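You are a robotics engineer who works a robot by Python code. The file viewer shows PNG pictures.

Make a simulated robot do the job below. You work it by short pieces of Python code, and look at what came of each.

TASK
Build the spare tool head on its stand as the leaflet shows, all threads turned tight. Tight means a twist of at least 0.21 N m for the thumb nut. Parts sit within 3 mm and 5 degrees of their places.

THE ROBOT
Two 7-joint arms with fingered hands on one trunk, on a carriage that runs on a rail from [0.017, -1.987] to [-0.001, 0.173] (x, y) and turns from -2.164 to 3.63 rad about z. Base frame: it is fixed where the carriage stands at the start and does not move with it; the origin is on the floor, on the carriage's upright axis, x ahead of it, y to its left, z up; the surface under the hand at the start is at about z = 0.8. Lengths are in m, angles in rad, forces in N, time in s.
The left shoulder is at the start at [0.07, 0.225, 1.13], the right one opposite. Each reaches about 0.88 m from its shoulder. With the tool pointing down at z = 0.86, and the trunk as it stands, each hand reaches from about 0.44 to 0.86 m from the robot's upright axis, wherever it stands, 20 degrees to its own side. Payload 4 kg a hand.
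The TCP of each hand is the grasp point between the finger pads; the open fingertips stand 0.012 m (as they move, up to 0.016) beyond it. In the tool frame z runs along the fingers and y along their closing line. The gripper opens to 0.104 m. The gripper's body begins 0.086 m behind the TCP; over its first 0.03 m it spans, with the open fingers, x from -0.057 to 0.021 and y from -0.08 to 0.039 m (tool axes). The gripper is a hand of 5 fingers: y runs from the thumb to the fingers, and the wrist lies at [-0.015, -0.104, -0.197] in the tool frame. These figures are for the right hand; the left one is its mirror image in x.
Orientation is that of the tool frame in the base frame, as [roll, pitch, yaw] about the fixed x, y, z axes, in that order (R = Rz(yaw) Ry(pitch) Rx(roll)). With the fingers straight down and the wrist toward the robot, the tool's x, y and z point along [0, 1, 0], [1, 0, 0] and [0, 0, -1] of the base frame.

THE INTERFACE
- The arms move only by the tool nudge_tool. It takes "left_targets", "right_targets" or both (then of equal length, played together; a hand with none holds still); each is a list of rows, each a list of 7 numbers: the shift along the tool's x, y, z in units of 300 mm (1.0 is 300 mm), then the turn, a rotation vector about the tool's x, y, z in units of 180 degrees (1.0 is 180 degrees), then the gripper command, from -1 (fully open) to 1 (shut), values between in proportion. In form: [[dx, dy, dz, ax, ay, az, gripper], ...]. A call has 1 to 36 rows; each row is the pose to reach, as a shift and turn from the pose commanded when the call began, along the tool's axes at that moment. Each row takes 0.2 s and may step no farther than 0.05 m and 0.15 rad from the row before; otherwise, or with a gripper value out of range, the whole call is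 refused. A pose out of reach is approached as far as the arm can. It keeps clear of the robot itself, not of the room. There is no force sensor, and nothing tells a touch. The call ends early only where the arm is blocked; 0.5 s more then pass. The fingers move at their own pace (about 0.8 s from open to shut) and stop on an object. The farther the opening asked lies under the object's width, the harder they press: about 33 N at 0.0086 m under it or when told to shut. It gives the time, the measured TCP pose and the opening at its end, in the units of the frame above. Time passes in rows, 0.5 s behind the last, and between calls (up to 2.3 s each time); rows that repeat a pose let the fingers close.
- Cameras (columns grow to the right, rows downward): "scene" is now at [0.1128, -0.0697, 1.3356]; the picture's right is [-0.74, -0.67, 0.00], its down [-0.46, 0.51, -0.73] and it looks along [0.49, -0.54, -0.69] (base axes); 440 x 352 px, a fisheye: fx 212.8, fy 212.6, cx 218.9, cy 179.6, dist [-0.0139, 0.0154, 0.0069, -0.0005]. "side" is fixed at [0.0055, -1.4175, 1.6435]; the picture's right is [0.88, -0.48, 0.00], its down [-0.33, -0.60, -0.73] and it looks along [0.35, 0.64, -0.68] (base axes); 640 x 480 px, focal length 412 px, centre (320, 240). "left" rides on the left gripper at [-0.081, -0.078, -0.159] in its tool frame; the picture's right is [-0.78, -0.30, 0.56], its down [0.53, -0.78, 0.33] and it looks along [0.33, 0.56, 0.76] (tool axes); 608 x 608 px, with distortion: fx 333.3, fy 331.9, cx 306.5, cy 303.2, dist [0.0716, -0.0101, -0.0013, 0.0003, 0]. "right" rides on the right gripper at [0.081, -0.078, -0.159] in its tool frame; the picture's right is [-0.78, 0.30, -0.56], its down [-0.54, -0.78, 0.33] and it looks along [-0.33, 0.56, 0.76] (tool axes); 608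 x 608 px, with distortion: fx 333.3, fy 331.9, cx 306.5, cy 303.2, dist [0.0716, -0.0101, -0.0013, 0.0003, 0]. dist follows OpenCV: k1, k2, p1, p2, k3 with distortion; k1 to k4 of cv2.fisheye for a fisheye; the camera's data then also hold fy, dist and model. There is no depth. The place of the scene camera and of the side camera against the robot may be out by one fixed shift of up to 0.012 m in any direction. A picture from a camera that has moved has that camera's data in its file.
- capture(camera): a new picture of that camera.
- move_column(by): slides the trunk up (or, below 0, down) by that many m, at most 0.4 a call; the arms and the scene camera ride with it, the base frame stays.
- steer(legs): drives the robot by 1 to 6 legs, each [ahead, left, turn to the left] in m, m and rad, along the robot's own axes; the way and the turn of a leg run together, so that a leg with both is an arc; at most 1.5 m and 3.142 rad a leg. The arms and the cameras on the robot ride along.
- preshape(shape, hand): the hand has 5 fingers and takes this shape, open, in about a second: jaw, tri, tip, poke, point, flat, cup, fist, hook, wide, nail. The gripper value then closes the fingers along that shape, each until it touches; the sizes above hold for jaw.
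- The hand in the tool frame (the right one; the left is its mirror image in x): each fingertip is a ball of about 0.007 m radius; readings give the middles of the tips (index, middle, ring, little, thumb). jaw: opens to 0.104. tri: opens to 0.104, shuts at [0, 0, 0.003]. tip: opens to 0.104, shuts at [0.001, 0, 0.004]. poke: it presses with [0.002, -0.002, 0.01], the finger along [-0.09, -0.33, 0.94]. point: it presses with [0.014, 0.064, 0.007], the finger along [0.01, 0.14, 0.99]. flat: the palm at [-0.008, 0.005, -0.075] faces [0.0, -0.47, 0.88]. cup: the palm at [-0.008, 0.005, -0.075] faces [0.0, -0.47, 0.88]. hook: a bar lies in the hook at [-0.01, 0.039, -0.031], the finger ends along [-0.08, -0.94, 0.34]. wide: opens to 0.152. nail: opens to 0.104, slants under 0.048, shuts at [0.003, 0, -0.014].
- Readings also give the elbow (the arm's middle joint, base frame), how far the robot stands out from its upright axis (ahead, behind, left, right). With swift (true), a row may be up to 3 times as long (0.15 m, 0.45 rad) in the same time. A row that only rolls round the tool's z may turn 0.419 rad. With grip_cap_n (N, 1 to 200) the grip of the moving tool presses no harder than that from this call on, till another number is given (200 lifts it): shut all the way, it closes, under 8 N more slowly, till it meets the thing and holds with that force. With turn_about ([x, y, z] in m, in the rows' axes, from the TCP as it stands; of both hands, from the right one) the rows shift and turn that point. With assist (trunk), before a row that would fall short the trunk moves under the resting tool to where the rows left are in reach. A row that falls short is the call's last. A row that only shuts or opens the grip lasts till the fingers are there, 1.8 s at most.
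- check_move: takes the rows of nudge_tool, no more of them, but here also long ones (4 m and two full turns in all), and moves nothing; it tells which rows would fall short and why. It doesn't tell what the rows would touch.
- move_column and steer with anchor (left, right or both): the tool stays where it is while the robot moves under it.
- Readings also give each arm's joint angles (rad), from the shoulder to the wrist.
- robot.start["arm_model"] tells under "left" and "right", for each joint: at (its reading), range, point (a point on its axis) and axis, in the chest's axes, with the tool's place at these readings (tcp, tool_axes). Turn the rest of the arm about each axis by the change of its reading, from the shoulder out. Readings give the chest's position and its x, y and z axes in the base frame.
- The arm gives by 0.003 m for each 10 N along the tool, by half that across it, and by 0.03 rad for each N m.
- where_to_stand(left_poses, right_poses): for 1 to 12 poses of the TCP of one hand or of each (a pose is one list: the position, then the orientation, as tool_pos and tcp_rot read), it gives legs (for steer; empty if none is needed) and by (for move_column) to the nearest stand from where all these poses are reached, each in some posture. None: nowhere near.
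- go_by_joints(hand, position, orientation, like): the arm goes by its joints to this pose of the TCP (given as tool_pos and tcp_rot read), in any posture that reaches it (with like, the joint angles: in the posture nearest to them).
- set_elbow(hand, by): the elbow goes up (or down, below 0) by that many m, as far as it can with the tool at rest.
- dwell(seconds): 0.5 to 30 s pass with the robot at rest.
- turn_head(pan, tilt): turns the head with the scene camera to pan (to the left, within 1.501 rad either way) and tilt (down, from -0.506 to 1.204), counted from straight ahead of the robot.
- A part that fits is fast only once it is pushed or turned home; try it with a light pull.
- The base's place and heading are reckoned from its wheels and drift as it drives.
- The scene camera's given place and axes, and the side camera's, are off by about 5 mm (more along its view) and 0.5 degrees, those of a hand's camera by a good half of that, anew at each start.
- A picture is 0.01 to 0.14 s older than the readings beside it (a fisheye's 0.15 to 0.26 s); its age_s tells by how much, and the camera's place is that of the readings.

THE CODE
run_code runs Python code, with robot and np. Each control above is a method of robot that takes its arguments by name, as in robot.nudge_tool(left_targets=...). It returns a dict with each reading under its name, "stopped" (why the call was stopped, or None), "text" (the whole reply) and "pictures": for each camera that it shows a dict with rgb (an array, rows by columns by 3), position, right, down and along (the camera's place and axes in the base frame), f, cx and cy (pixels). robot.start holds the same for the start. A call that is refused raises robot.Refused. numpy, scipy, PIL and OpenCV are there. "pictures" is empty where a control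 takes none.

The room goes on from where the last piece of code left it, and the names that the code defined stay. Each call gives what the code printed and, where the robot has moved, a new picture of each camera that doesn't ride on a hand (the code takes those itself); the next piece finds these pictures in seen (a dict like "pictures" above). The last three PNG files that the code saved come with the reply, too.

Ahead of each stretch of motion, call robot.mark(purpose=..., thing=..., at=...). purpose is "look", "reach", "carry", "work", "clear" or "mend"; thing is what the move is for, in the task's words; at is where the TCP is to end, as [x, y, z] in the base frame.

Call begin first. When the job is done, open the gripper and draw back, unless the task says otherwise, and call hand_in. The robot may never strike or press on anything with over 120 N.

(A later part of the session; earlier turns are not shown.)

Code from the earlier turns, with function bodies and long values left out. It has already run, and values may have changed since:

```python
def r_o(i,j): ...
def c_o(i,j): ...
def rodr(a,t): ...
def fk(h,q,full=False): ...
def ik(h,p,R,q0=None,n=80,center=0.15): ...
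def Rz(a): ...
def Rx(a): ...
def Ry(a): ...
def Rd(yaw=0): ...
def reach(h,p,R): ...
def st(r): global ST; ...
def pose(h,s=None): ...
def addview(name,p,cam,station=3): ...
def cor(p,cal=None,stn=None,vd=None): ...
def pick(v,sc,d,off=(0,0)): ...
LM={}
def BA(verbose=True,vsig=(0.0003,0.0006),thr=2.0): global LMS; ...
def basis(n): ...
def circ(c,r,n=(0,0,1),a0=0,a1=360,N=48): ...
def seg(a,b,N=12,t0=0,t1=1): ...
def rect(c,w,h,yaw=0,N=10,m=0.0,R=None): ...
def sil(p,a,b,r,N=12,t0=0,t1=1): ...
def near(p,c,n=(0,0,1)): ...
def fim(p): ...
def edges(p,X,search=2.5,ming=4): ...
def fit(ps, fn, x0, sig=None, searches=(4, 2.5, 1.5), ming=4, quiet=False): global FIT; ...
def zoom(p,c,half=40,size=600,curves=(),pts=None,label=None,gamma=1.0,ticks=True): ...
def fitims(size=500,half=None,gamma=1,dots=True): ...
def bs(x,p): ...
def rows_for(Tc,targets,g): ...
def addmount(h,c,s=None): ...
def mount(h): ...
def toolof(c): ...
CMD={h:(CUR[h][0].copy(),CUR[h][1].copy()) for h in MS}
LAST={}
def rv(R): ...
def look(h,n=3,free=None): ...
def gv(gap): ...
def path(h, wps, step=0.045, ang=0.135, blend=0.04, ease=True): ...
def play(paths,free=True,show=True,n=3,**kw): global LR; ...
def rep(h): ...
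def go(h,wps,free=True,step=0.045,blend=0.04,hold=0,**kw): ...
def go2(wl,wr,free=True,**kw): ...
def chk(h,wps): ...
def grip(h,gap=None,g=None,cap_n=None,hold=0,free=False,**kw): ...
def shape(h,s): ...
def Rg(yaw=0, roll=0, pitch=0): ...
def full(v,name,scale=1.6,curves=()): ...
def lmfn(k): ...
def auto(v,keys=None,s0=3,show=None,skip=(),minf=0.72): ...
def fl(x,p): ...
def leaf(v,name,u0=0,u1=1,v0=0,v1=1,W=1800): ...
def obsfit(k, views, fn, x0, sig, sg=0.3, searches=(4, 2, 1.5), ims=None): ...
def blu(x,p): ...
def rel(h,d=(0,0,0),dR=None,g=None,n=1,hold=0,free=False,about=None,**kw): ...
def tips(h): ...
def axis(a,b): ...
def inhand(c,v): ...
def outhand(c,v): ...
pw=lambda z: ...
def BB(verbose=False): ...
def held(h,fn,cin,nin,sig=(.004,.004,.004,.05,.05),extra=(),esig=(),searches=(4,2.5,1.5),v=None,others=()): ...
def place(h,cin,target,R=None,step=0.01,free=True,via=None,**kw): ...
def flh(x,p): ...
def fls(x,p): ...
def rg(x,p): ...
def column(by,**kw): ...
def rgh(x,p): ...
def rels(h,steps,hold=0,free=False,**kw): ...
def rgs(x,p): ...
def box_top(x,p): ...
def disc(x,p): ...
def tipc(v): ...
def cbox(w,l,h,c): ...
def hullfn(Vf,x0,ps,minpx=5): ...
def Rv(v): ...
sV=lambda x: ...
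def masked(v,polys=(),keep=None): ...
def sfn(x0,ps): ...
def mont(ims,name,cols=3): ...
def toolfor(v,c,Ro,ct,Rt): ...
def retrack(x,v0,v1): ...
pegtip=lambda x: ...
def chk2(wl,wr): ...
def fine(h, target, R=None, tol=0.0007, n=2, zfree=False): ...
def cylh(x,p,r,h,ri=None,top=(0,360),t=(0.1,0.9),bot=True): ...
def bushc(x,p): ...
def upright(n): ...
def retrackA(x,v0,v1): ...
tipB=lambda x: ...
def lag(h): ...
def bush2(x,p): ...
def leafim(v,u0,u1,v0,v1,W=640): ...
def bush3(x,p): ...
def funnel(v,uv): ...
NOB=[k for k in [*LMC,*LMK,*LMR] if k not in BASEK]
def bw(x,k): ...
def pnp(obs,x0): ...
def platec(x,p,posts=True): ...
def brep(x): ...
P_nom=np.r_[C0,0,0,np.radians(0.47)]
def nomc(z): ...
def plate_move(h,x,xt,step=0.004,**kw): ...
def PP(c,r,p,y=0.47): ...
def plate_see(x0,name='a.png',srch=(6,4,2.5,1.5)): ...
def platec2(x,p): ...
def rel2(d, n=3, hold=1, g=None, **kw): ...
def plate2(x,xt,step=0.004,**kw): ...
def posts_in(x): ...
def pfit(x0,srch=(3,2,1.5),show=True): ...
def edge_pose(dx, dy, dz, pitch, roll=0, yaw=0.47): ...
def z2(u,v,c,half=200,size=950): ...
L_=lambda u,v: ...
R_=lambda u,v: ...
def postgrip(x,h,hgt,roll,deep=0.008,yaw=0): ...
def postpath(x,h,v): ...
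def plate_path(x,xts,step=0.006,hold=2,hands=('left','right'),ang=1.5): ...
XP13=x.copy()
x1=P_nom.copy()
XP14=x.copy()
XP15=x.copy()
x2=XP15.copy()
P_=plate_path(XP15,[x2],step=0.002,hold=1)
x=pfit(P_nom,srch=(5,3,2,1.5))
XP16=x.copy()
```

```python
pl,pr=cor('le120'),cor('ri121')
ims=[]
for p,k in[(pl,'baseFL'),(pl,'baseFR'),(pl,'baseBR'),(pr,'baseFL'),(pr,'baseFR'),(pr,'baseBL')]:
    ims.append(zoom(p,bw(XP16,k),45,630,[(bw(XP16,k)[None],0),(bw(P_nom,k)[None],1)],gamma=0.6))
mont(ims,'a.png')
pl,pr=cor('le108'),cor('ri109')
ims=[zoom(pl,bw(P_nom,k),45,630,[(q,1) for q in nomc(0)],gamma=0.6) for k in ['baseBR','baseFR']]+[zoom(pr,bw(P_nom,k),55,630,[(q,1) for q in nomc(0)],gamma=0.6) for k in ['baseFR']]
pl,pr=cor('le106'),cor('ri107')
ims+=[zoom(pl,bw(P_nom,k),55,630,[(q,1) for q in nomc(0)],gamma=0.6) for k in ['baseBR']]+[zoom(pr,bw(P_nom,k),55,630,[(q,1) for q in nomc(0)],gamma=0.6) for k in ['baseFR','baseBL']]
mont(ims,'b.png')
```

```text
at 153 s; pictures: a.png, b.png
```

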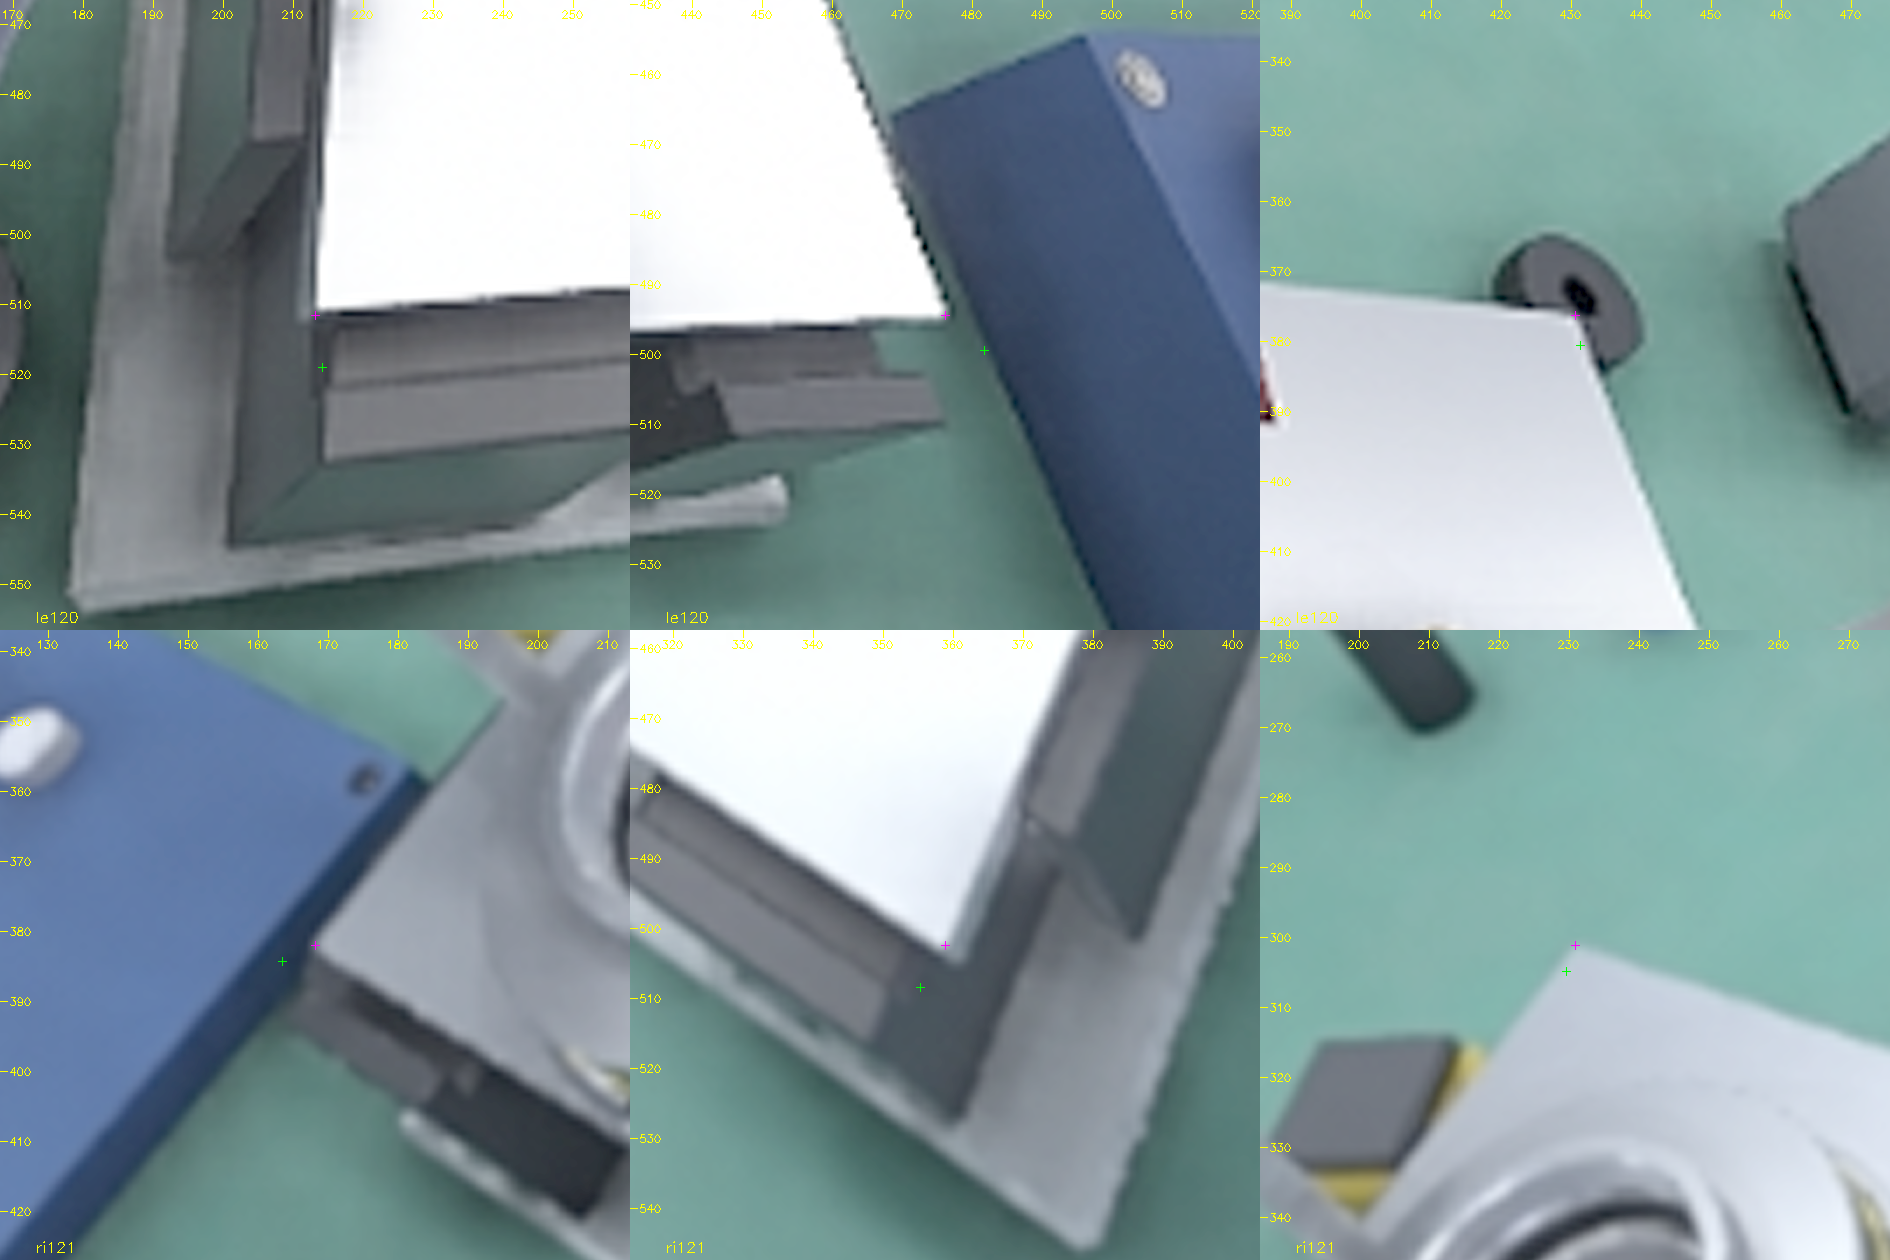

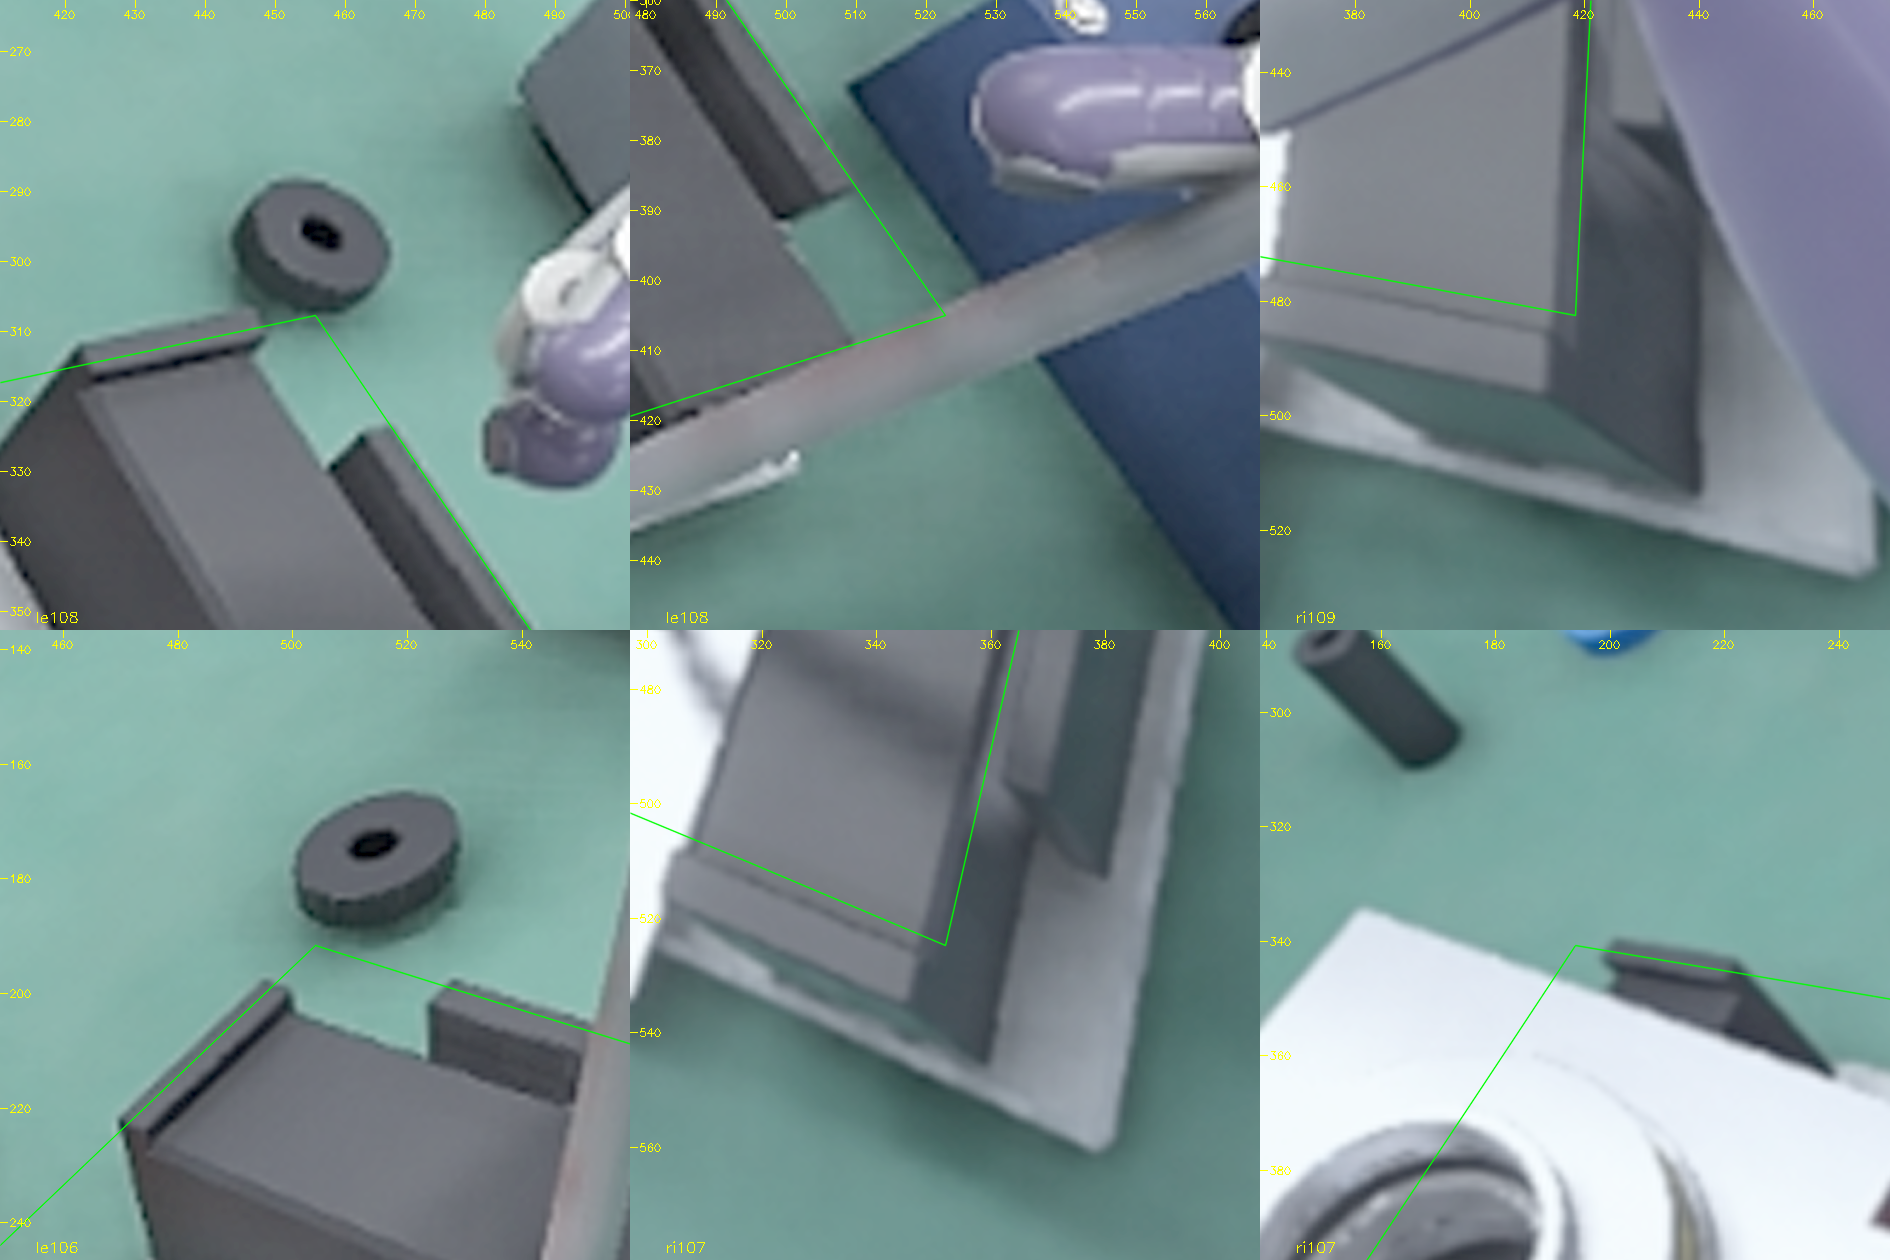

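```python
dR=Ry(-2.6) if np.allclose(rv(Ry(1)),[0,1,0]) else None;print(rv(dR))
P_={}
for h in('left','right'):
    p,R=CMD[h];v=[]
    for i in (1,2): v.append((p+np.array([-0.0005,0,0.001])*i,Ry(-1.3*i)@R,1.0))
    for i in (1,2,3): v.append((p+np.array([-0.001-0.002*i,0,0.002]),dR@R,1.0))
    P_[h]=v+[v[-1]]
robot.mark(purpose='mend',thing='base plate',at=[float(v) for v in P_['right'][-1][0]])
play(P_,free=False)
x0=XP16.copy();x0[0]-=0.005
x=pfit(x0,srch=(5,3,2,1.5));brep(x);posts_in(x);XP17=x.copy()
pl,pr=cor(LAST['left']),cor(LAST['right'])
mont([zoom(p,bw(x,k),45,630,[(bw(x,k)[None],0),(bw(P_nom,k)[None],1)],gamma=0.6) for p,k in[(pl,'baseFL'),(pl,'baseFR'),(pr,'baseFR')]],'a.png')
```

```text
[ 0.  -2.6  0. ]
left le122 t 154.3 p [ 0.4303 -0.5015  0.9804] rot [-59.9   -2.31  11.65] meas-cmd [ 1.  -2.2  1.3] [ 0.13  0.35 -0.05] gap 0.0 chest z 1.3159
right ri123 t 154.3 p [ 0.4228 -0.691   0.9789] rot [54.1  -2.42 14.79] meas-cmd [-1.3  5.2 -3.6] [ 0.08  0.35 -0.  ] gap 0.0001 chest z 1.3159
fit [ 0.4444 -0.5957  0.8608 -0.0013 -0.0551  0.0129] sd [0.1  0.09 0.15 1.08 1.34 0.78] inl 203/368 med 0.22
centre-nom [-0.4  0.8  0.3] rpy [-0.1  -3.15  0.74]
centre [ 0.4444 -0.5957  0.8608] rpy [-0.1  -3.15  0.74]
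  baseFL [ 0.3829 -0.4743  0.8572]
  baseFR [ 0.386  -0.7186  0.8577]
  baseBL [ 0.5027 -0.4727  0.8638]
  baseBR [ 0.5058 -0.7171  0.8643]
  postRbot [ 0.4358 -0.702   0.8604]
  postRtop [ 0.4272 -0.7018  1.0146]
  postLtop [ 0.4245 -0.4895  1.0143]
left post at tips [27.9031 -1.099   2.    ] top [-22.9121  -1.8892 -28.2864]
right post at tips [-23.9518   3.6146   2.    ] top [ 22.0705   3.0049 -30.2792]
at 154 s; pictures: scene, side, a.png
```

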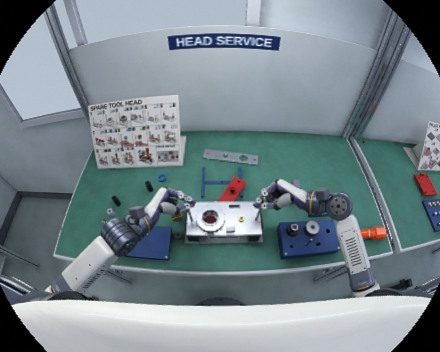

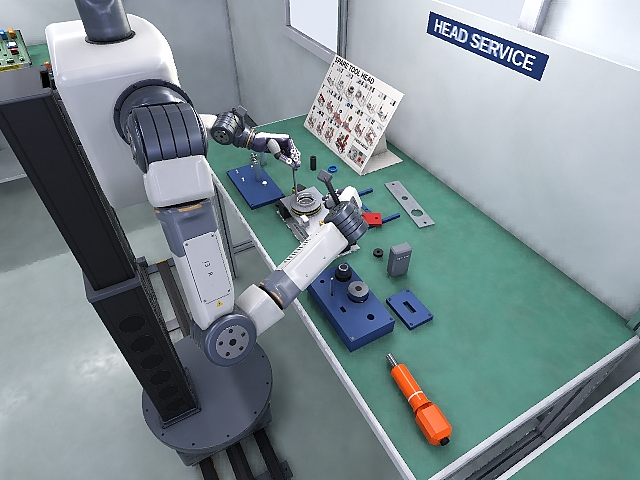

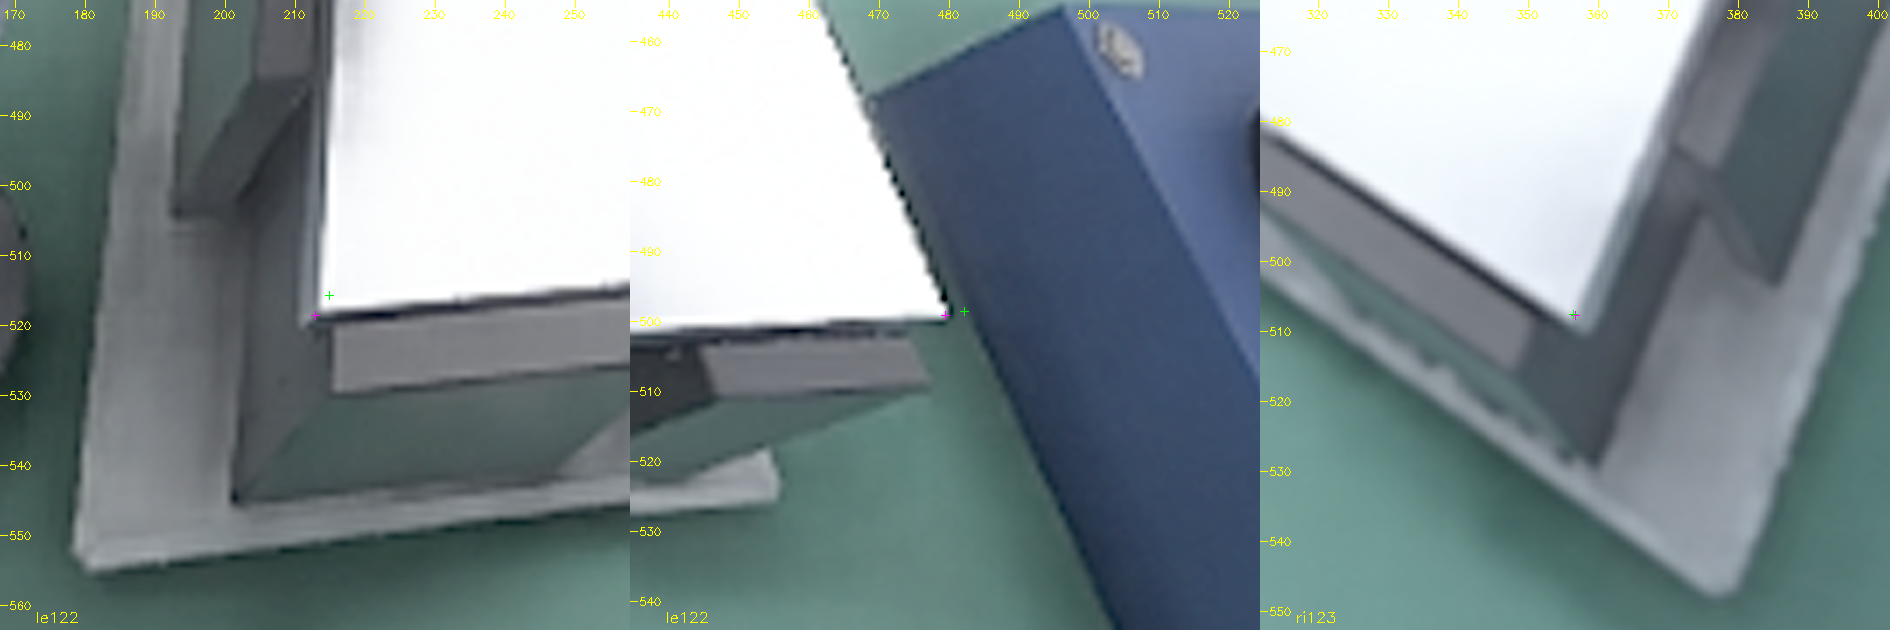

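```python
e=np.array([-0.06,0,-0.0065]);x2=PP([0,0,0],0,0,0.5);x2[:3]=bw(XP17,e)-Rv(x2[3:6])@e+[-0.0008,-0.0003,-0.0005]
x3=x2.copy();x3[2]-=0.002
P_=plate_path(XP17,[x2,x3],step=0.002,hold=1,ang=0.8)
robot.mark(purpose='mend',thing='base plate',at=[float(v) for v in P_['right'][-1][0]])
play(P_,free=False)
x=pfit(x2,srch=(5,3,2,1.5));brep(x);posts_in(x);XP18=x.copy()
pl,pr=cor(LAST['left']),cor(LAST['right'])
mont([zoom(p,bw(x,k),45,630,[(bw(x,k)[None],0),(bw(P_nom,k)[None],1)],gamma=0.6) for p,k in[(pl,'baseFL'),(pl,'baseFR'),(pl,'baseBR'),(pr,'baseFL'),(pr,'baseFR'),(pr,'baseBL')]],'b.png')
```

```text
left le124 t 155.8 p [ 0.4362 -0.5029  0.9776] rot [-59.46   0.63  11.2 ] meas-cmd [ 0.2 -3.   3.6] [-0.1   0.17 -0.26] gap 0.0 chest z 1.316
right ri125 t 155.8 p [ 0.429  -0.6919  0.9777] rot [55.11  0.32 14.75] meas-cmd [-0.9  5.   0.1] [0.31 0.09 0.2 ] gap 0.0001 chest z 1.316
fit [ 0.444  -0.5965  0.8577  0.0014  0.0003  0.0087] sd [0.08 0.08 0.14 1.04 1.44 0.74] inl 212/368 med 0.17
centre-nom [-0.7 -0.  -2.8] rpy [0.08 0.02 0.5 ]
centre [ 0.444  -0.5965  0.8577] rpy [0.08 0.02 0.5 ]
  baseFL [ 0.383  -0.4748  0.8578]
  baseFR [ 0.3851 -0.7192  0.8575]
  baseBL [ 0.503  -0.4738  0.8578]
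  baseBR [ 0.5051 -0.7182  0.8575]
  postRbot [ 0.4349 -0.7028  0.8575]
  postRtop [ 0.435 -0.703  1.012]
  postLtop [ 0.4331 -0.4906  1.0123]
left post at tips [28.4575 -0.303   2.    ] top [-23.4919  -0.9675 -28.5471]
right post at tips [-24.1955   3.1236   2.    ] top [ 21.1159   2.8133 -29.6967]
at 156 s; pictures: scene, side, a.png, b.png
```

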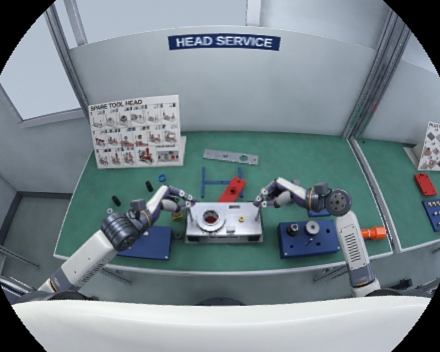

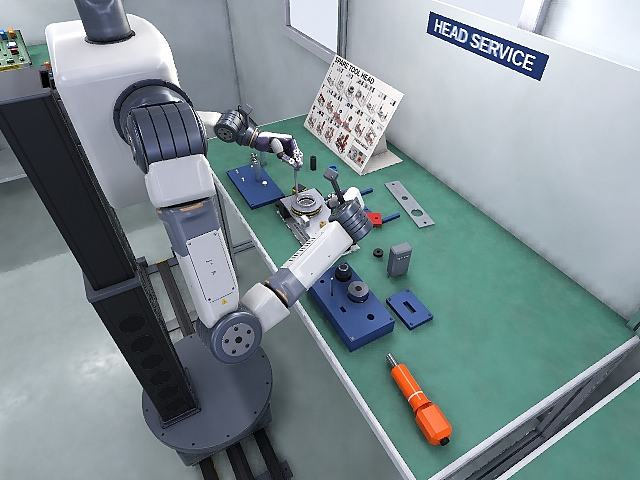

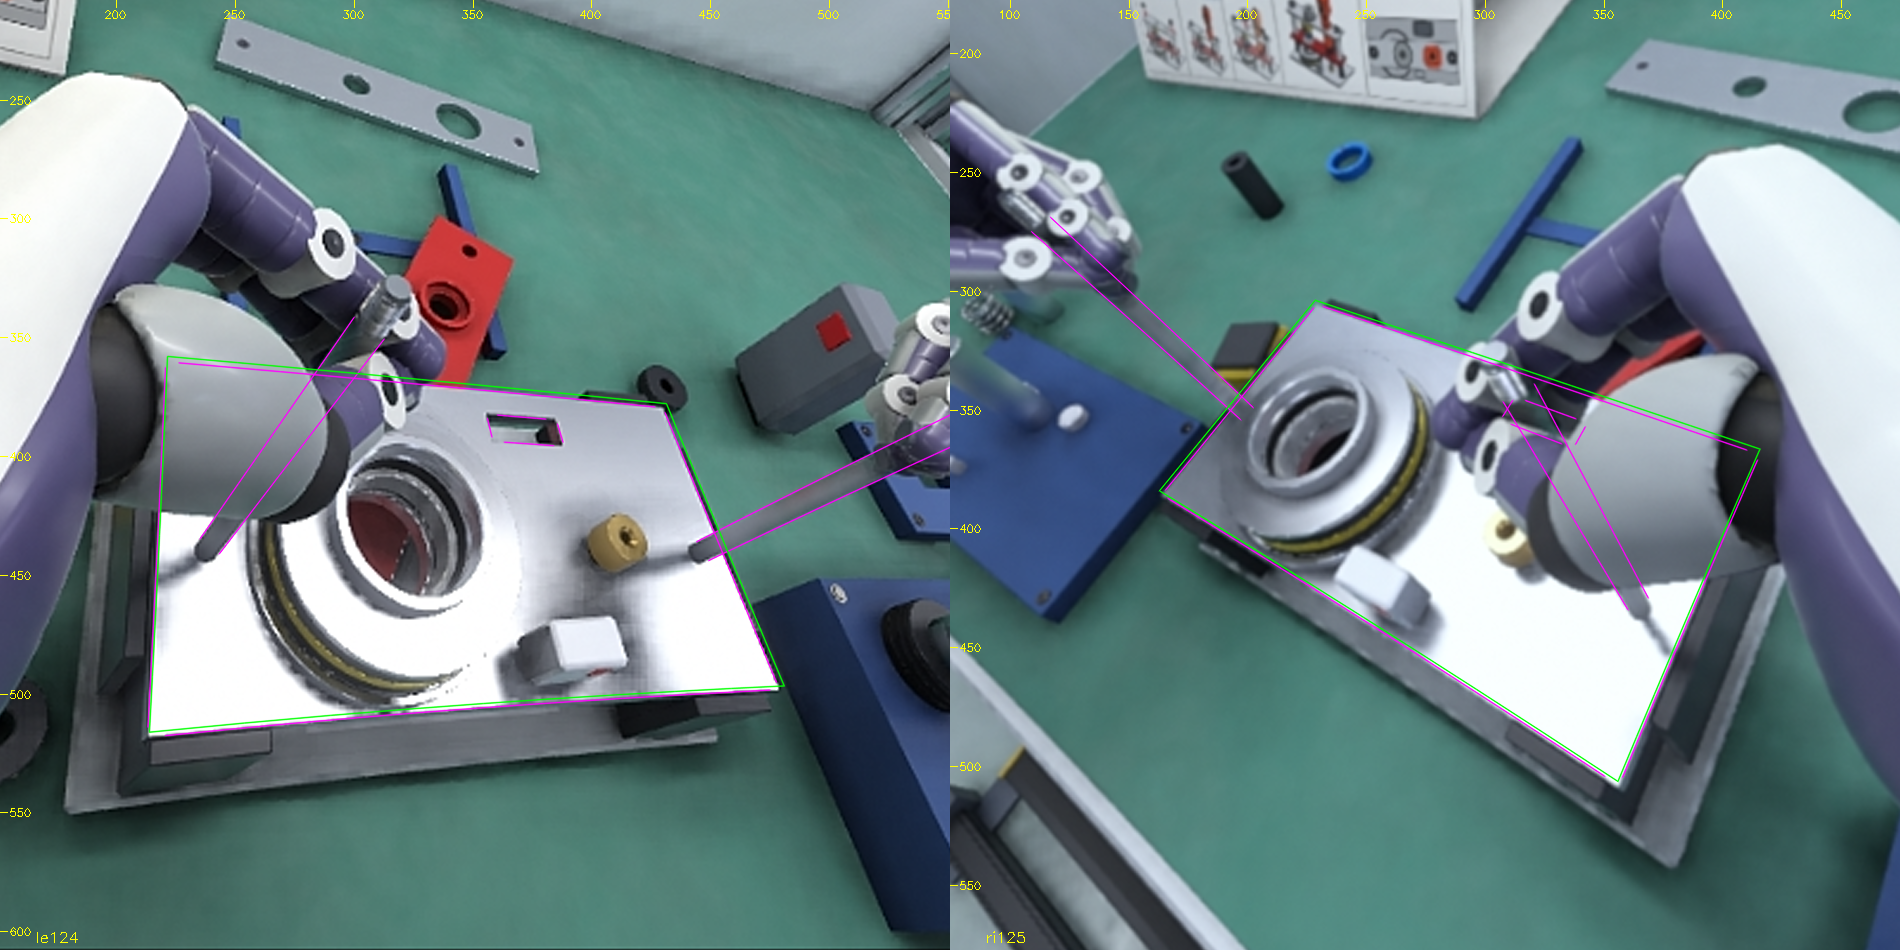

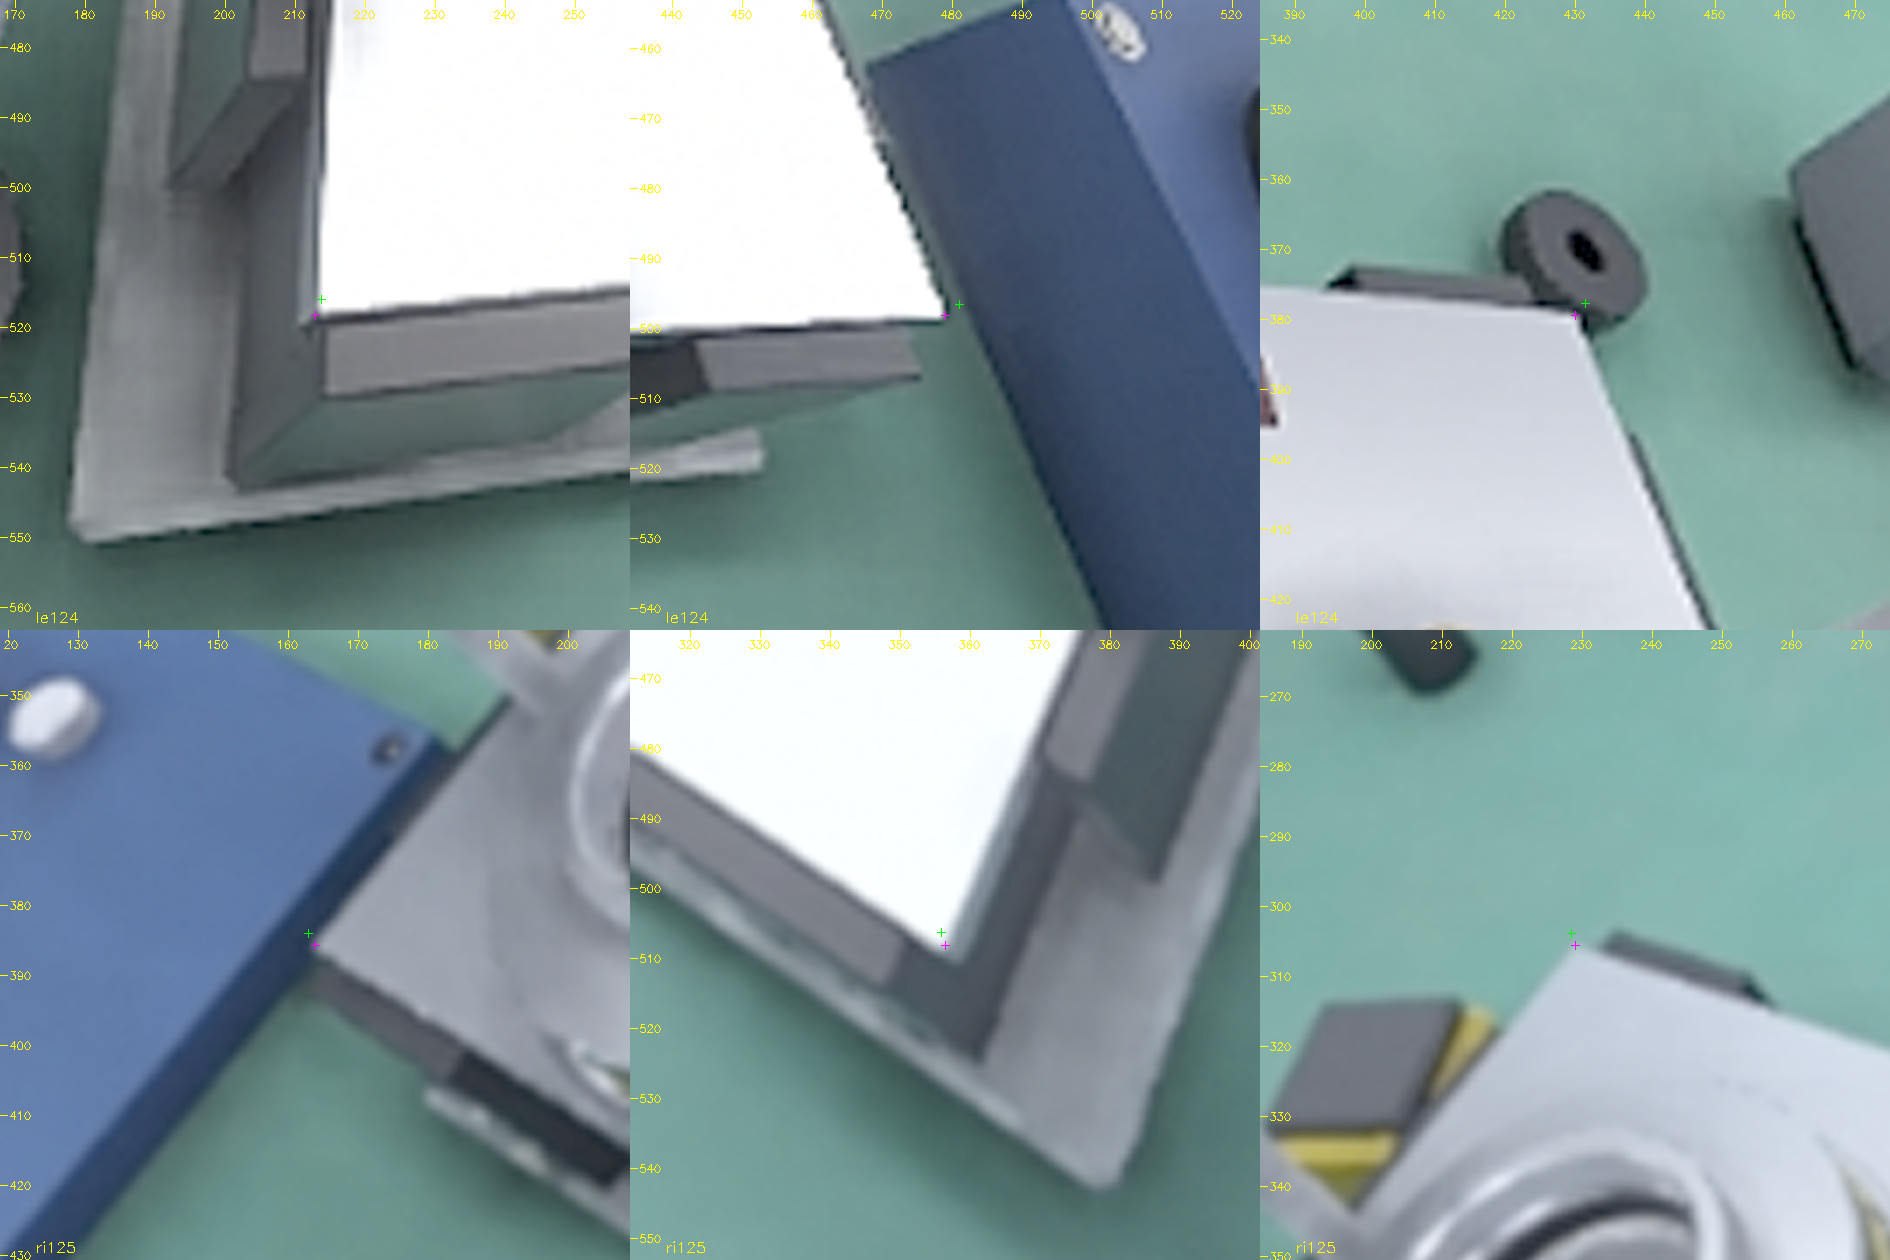

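```python
print(list(LM.keys()));print(NOB)
full('le12','a.png',3.0);full('le26','b.png',3.0)
```

```text
['Hend', 'Hscrew', 'adaptor', 'baseBL', 'baseBR', 'baseFL', 'baseFR', 'basehole', 'blk1top', 'blk2top', 'blue', 'bush', 'bushhole', 'cam', 'flange', 'greybig', 'greyholeL', 'greyholeR', 'greymid', 'holdBL', 'holdBR', 'holdFL', 'holdFR', 'lens', 'nutL', 'nutR', 'pegBR', 'pegFR', 'postLbot', 'postLtop', 'postRbot', 'postRtop', 'rackBL', 'rackBR', 'rackFL', 'rackFR', 'rackhole', 'redhole', 'ringtop', 'sil1top', 'sil2top', 'spring', 'slot', 'senshole', 'leafBR', 'pegBL', 'pinbot', 'pintop', 'sens']
['greyholeL', 'greymid', 'greybig', 'greyholeR', 'redhole', 'Hscrew', 'rackFL', 'rackFR', 'rackBL', 'rackBR', 'rackhole', 'holdBL', 'holdBR', 'holdFL', 'holdFR', 'pegBR', 'pegFR', 'blk1top', 'blk2top', 'nutL', 'nutR']
at 156 s; pictures: a.png, b.png
```

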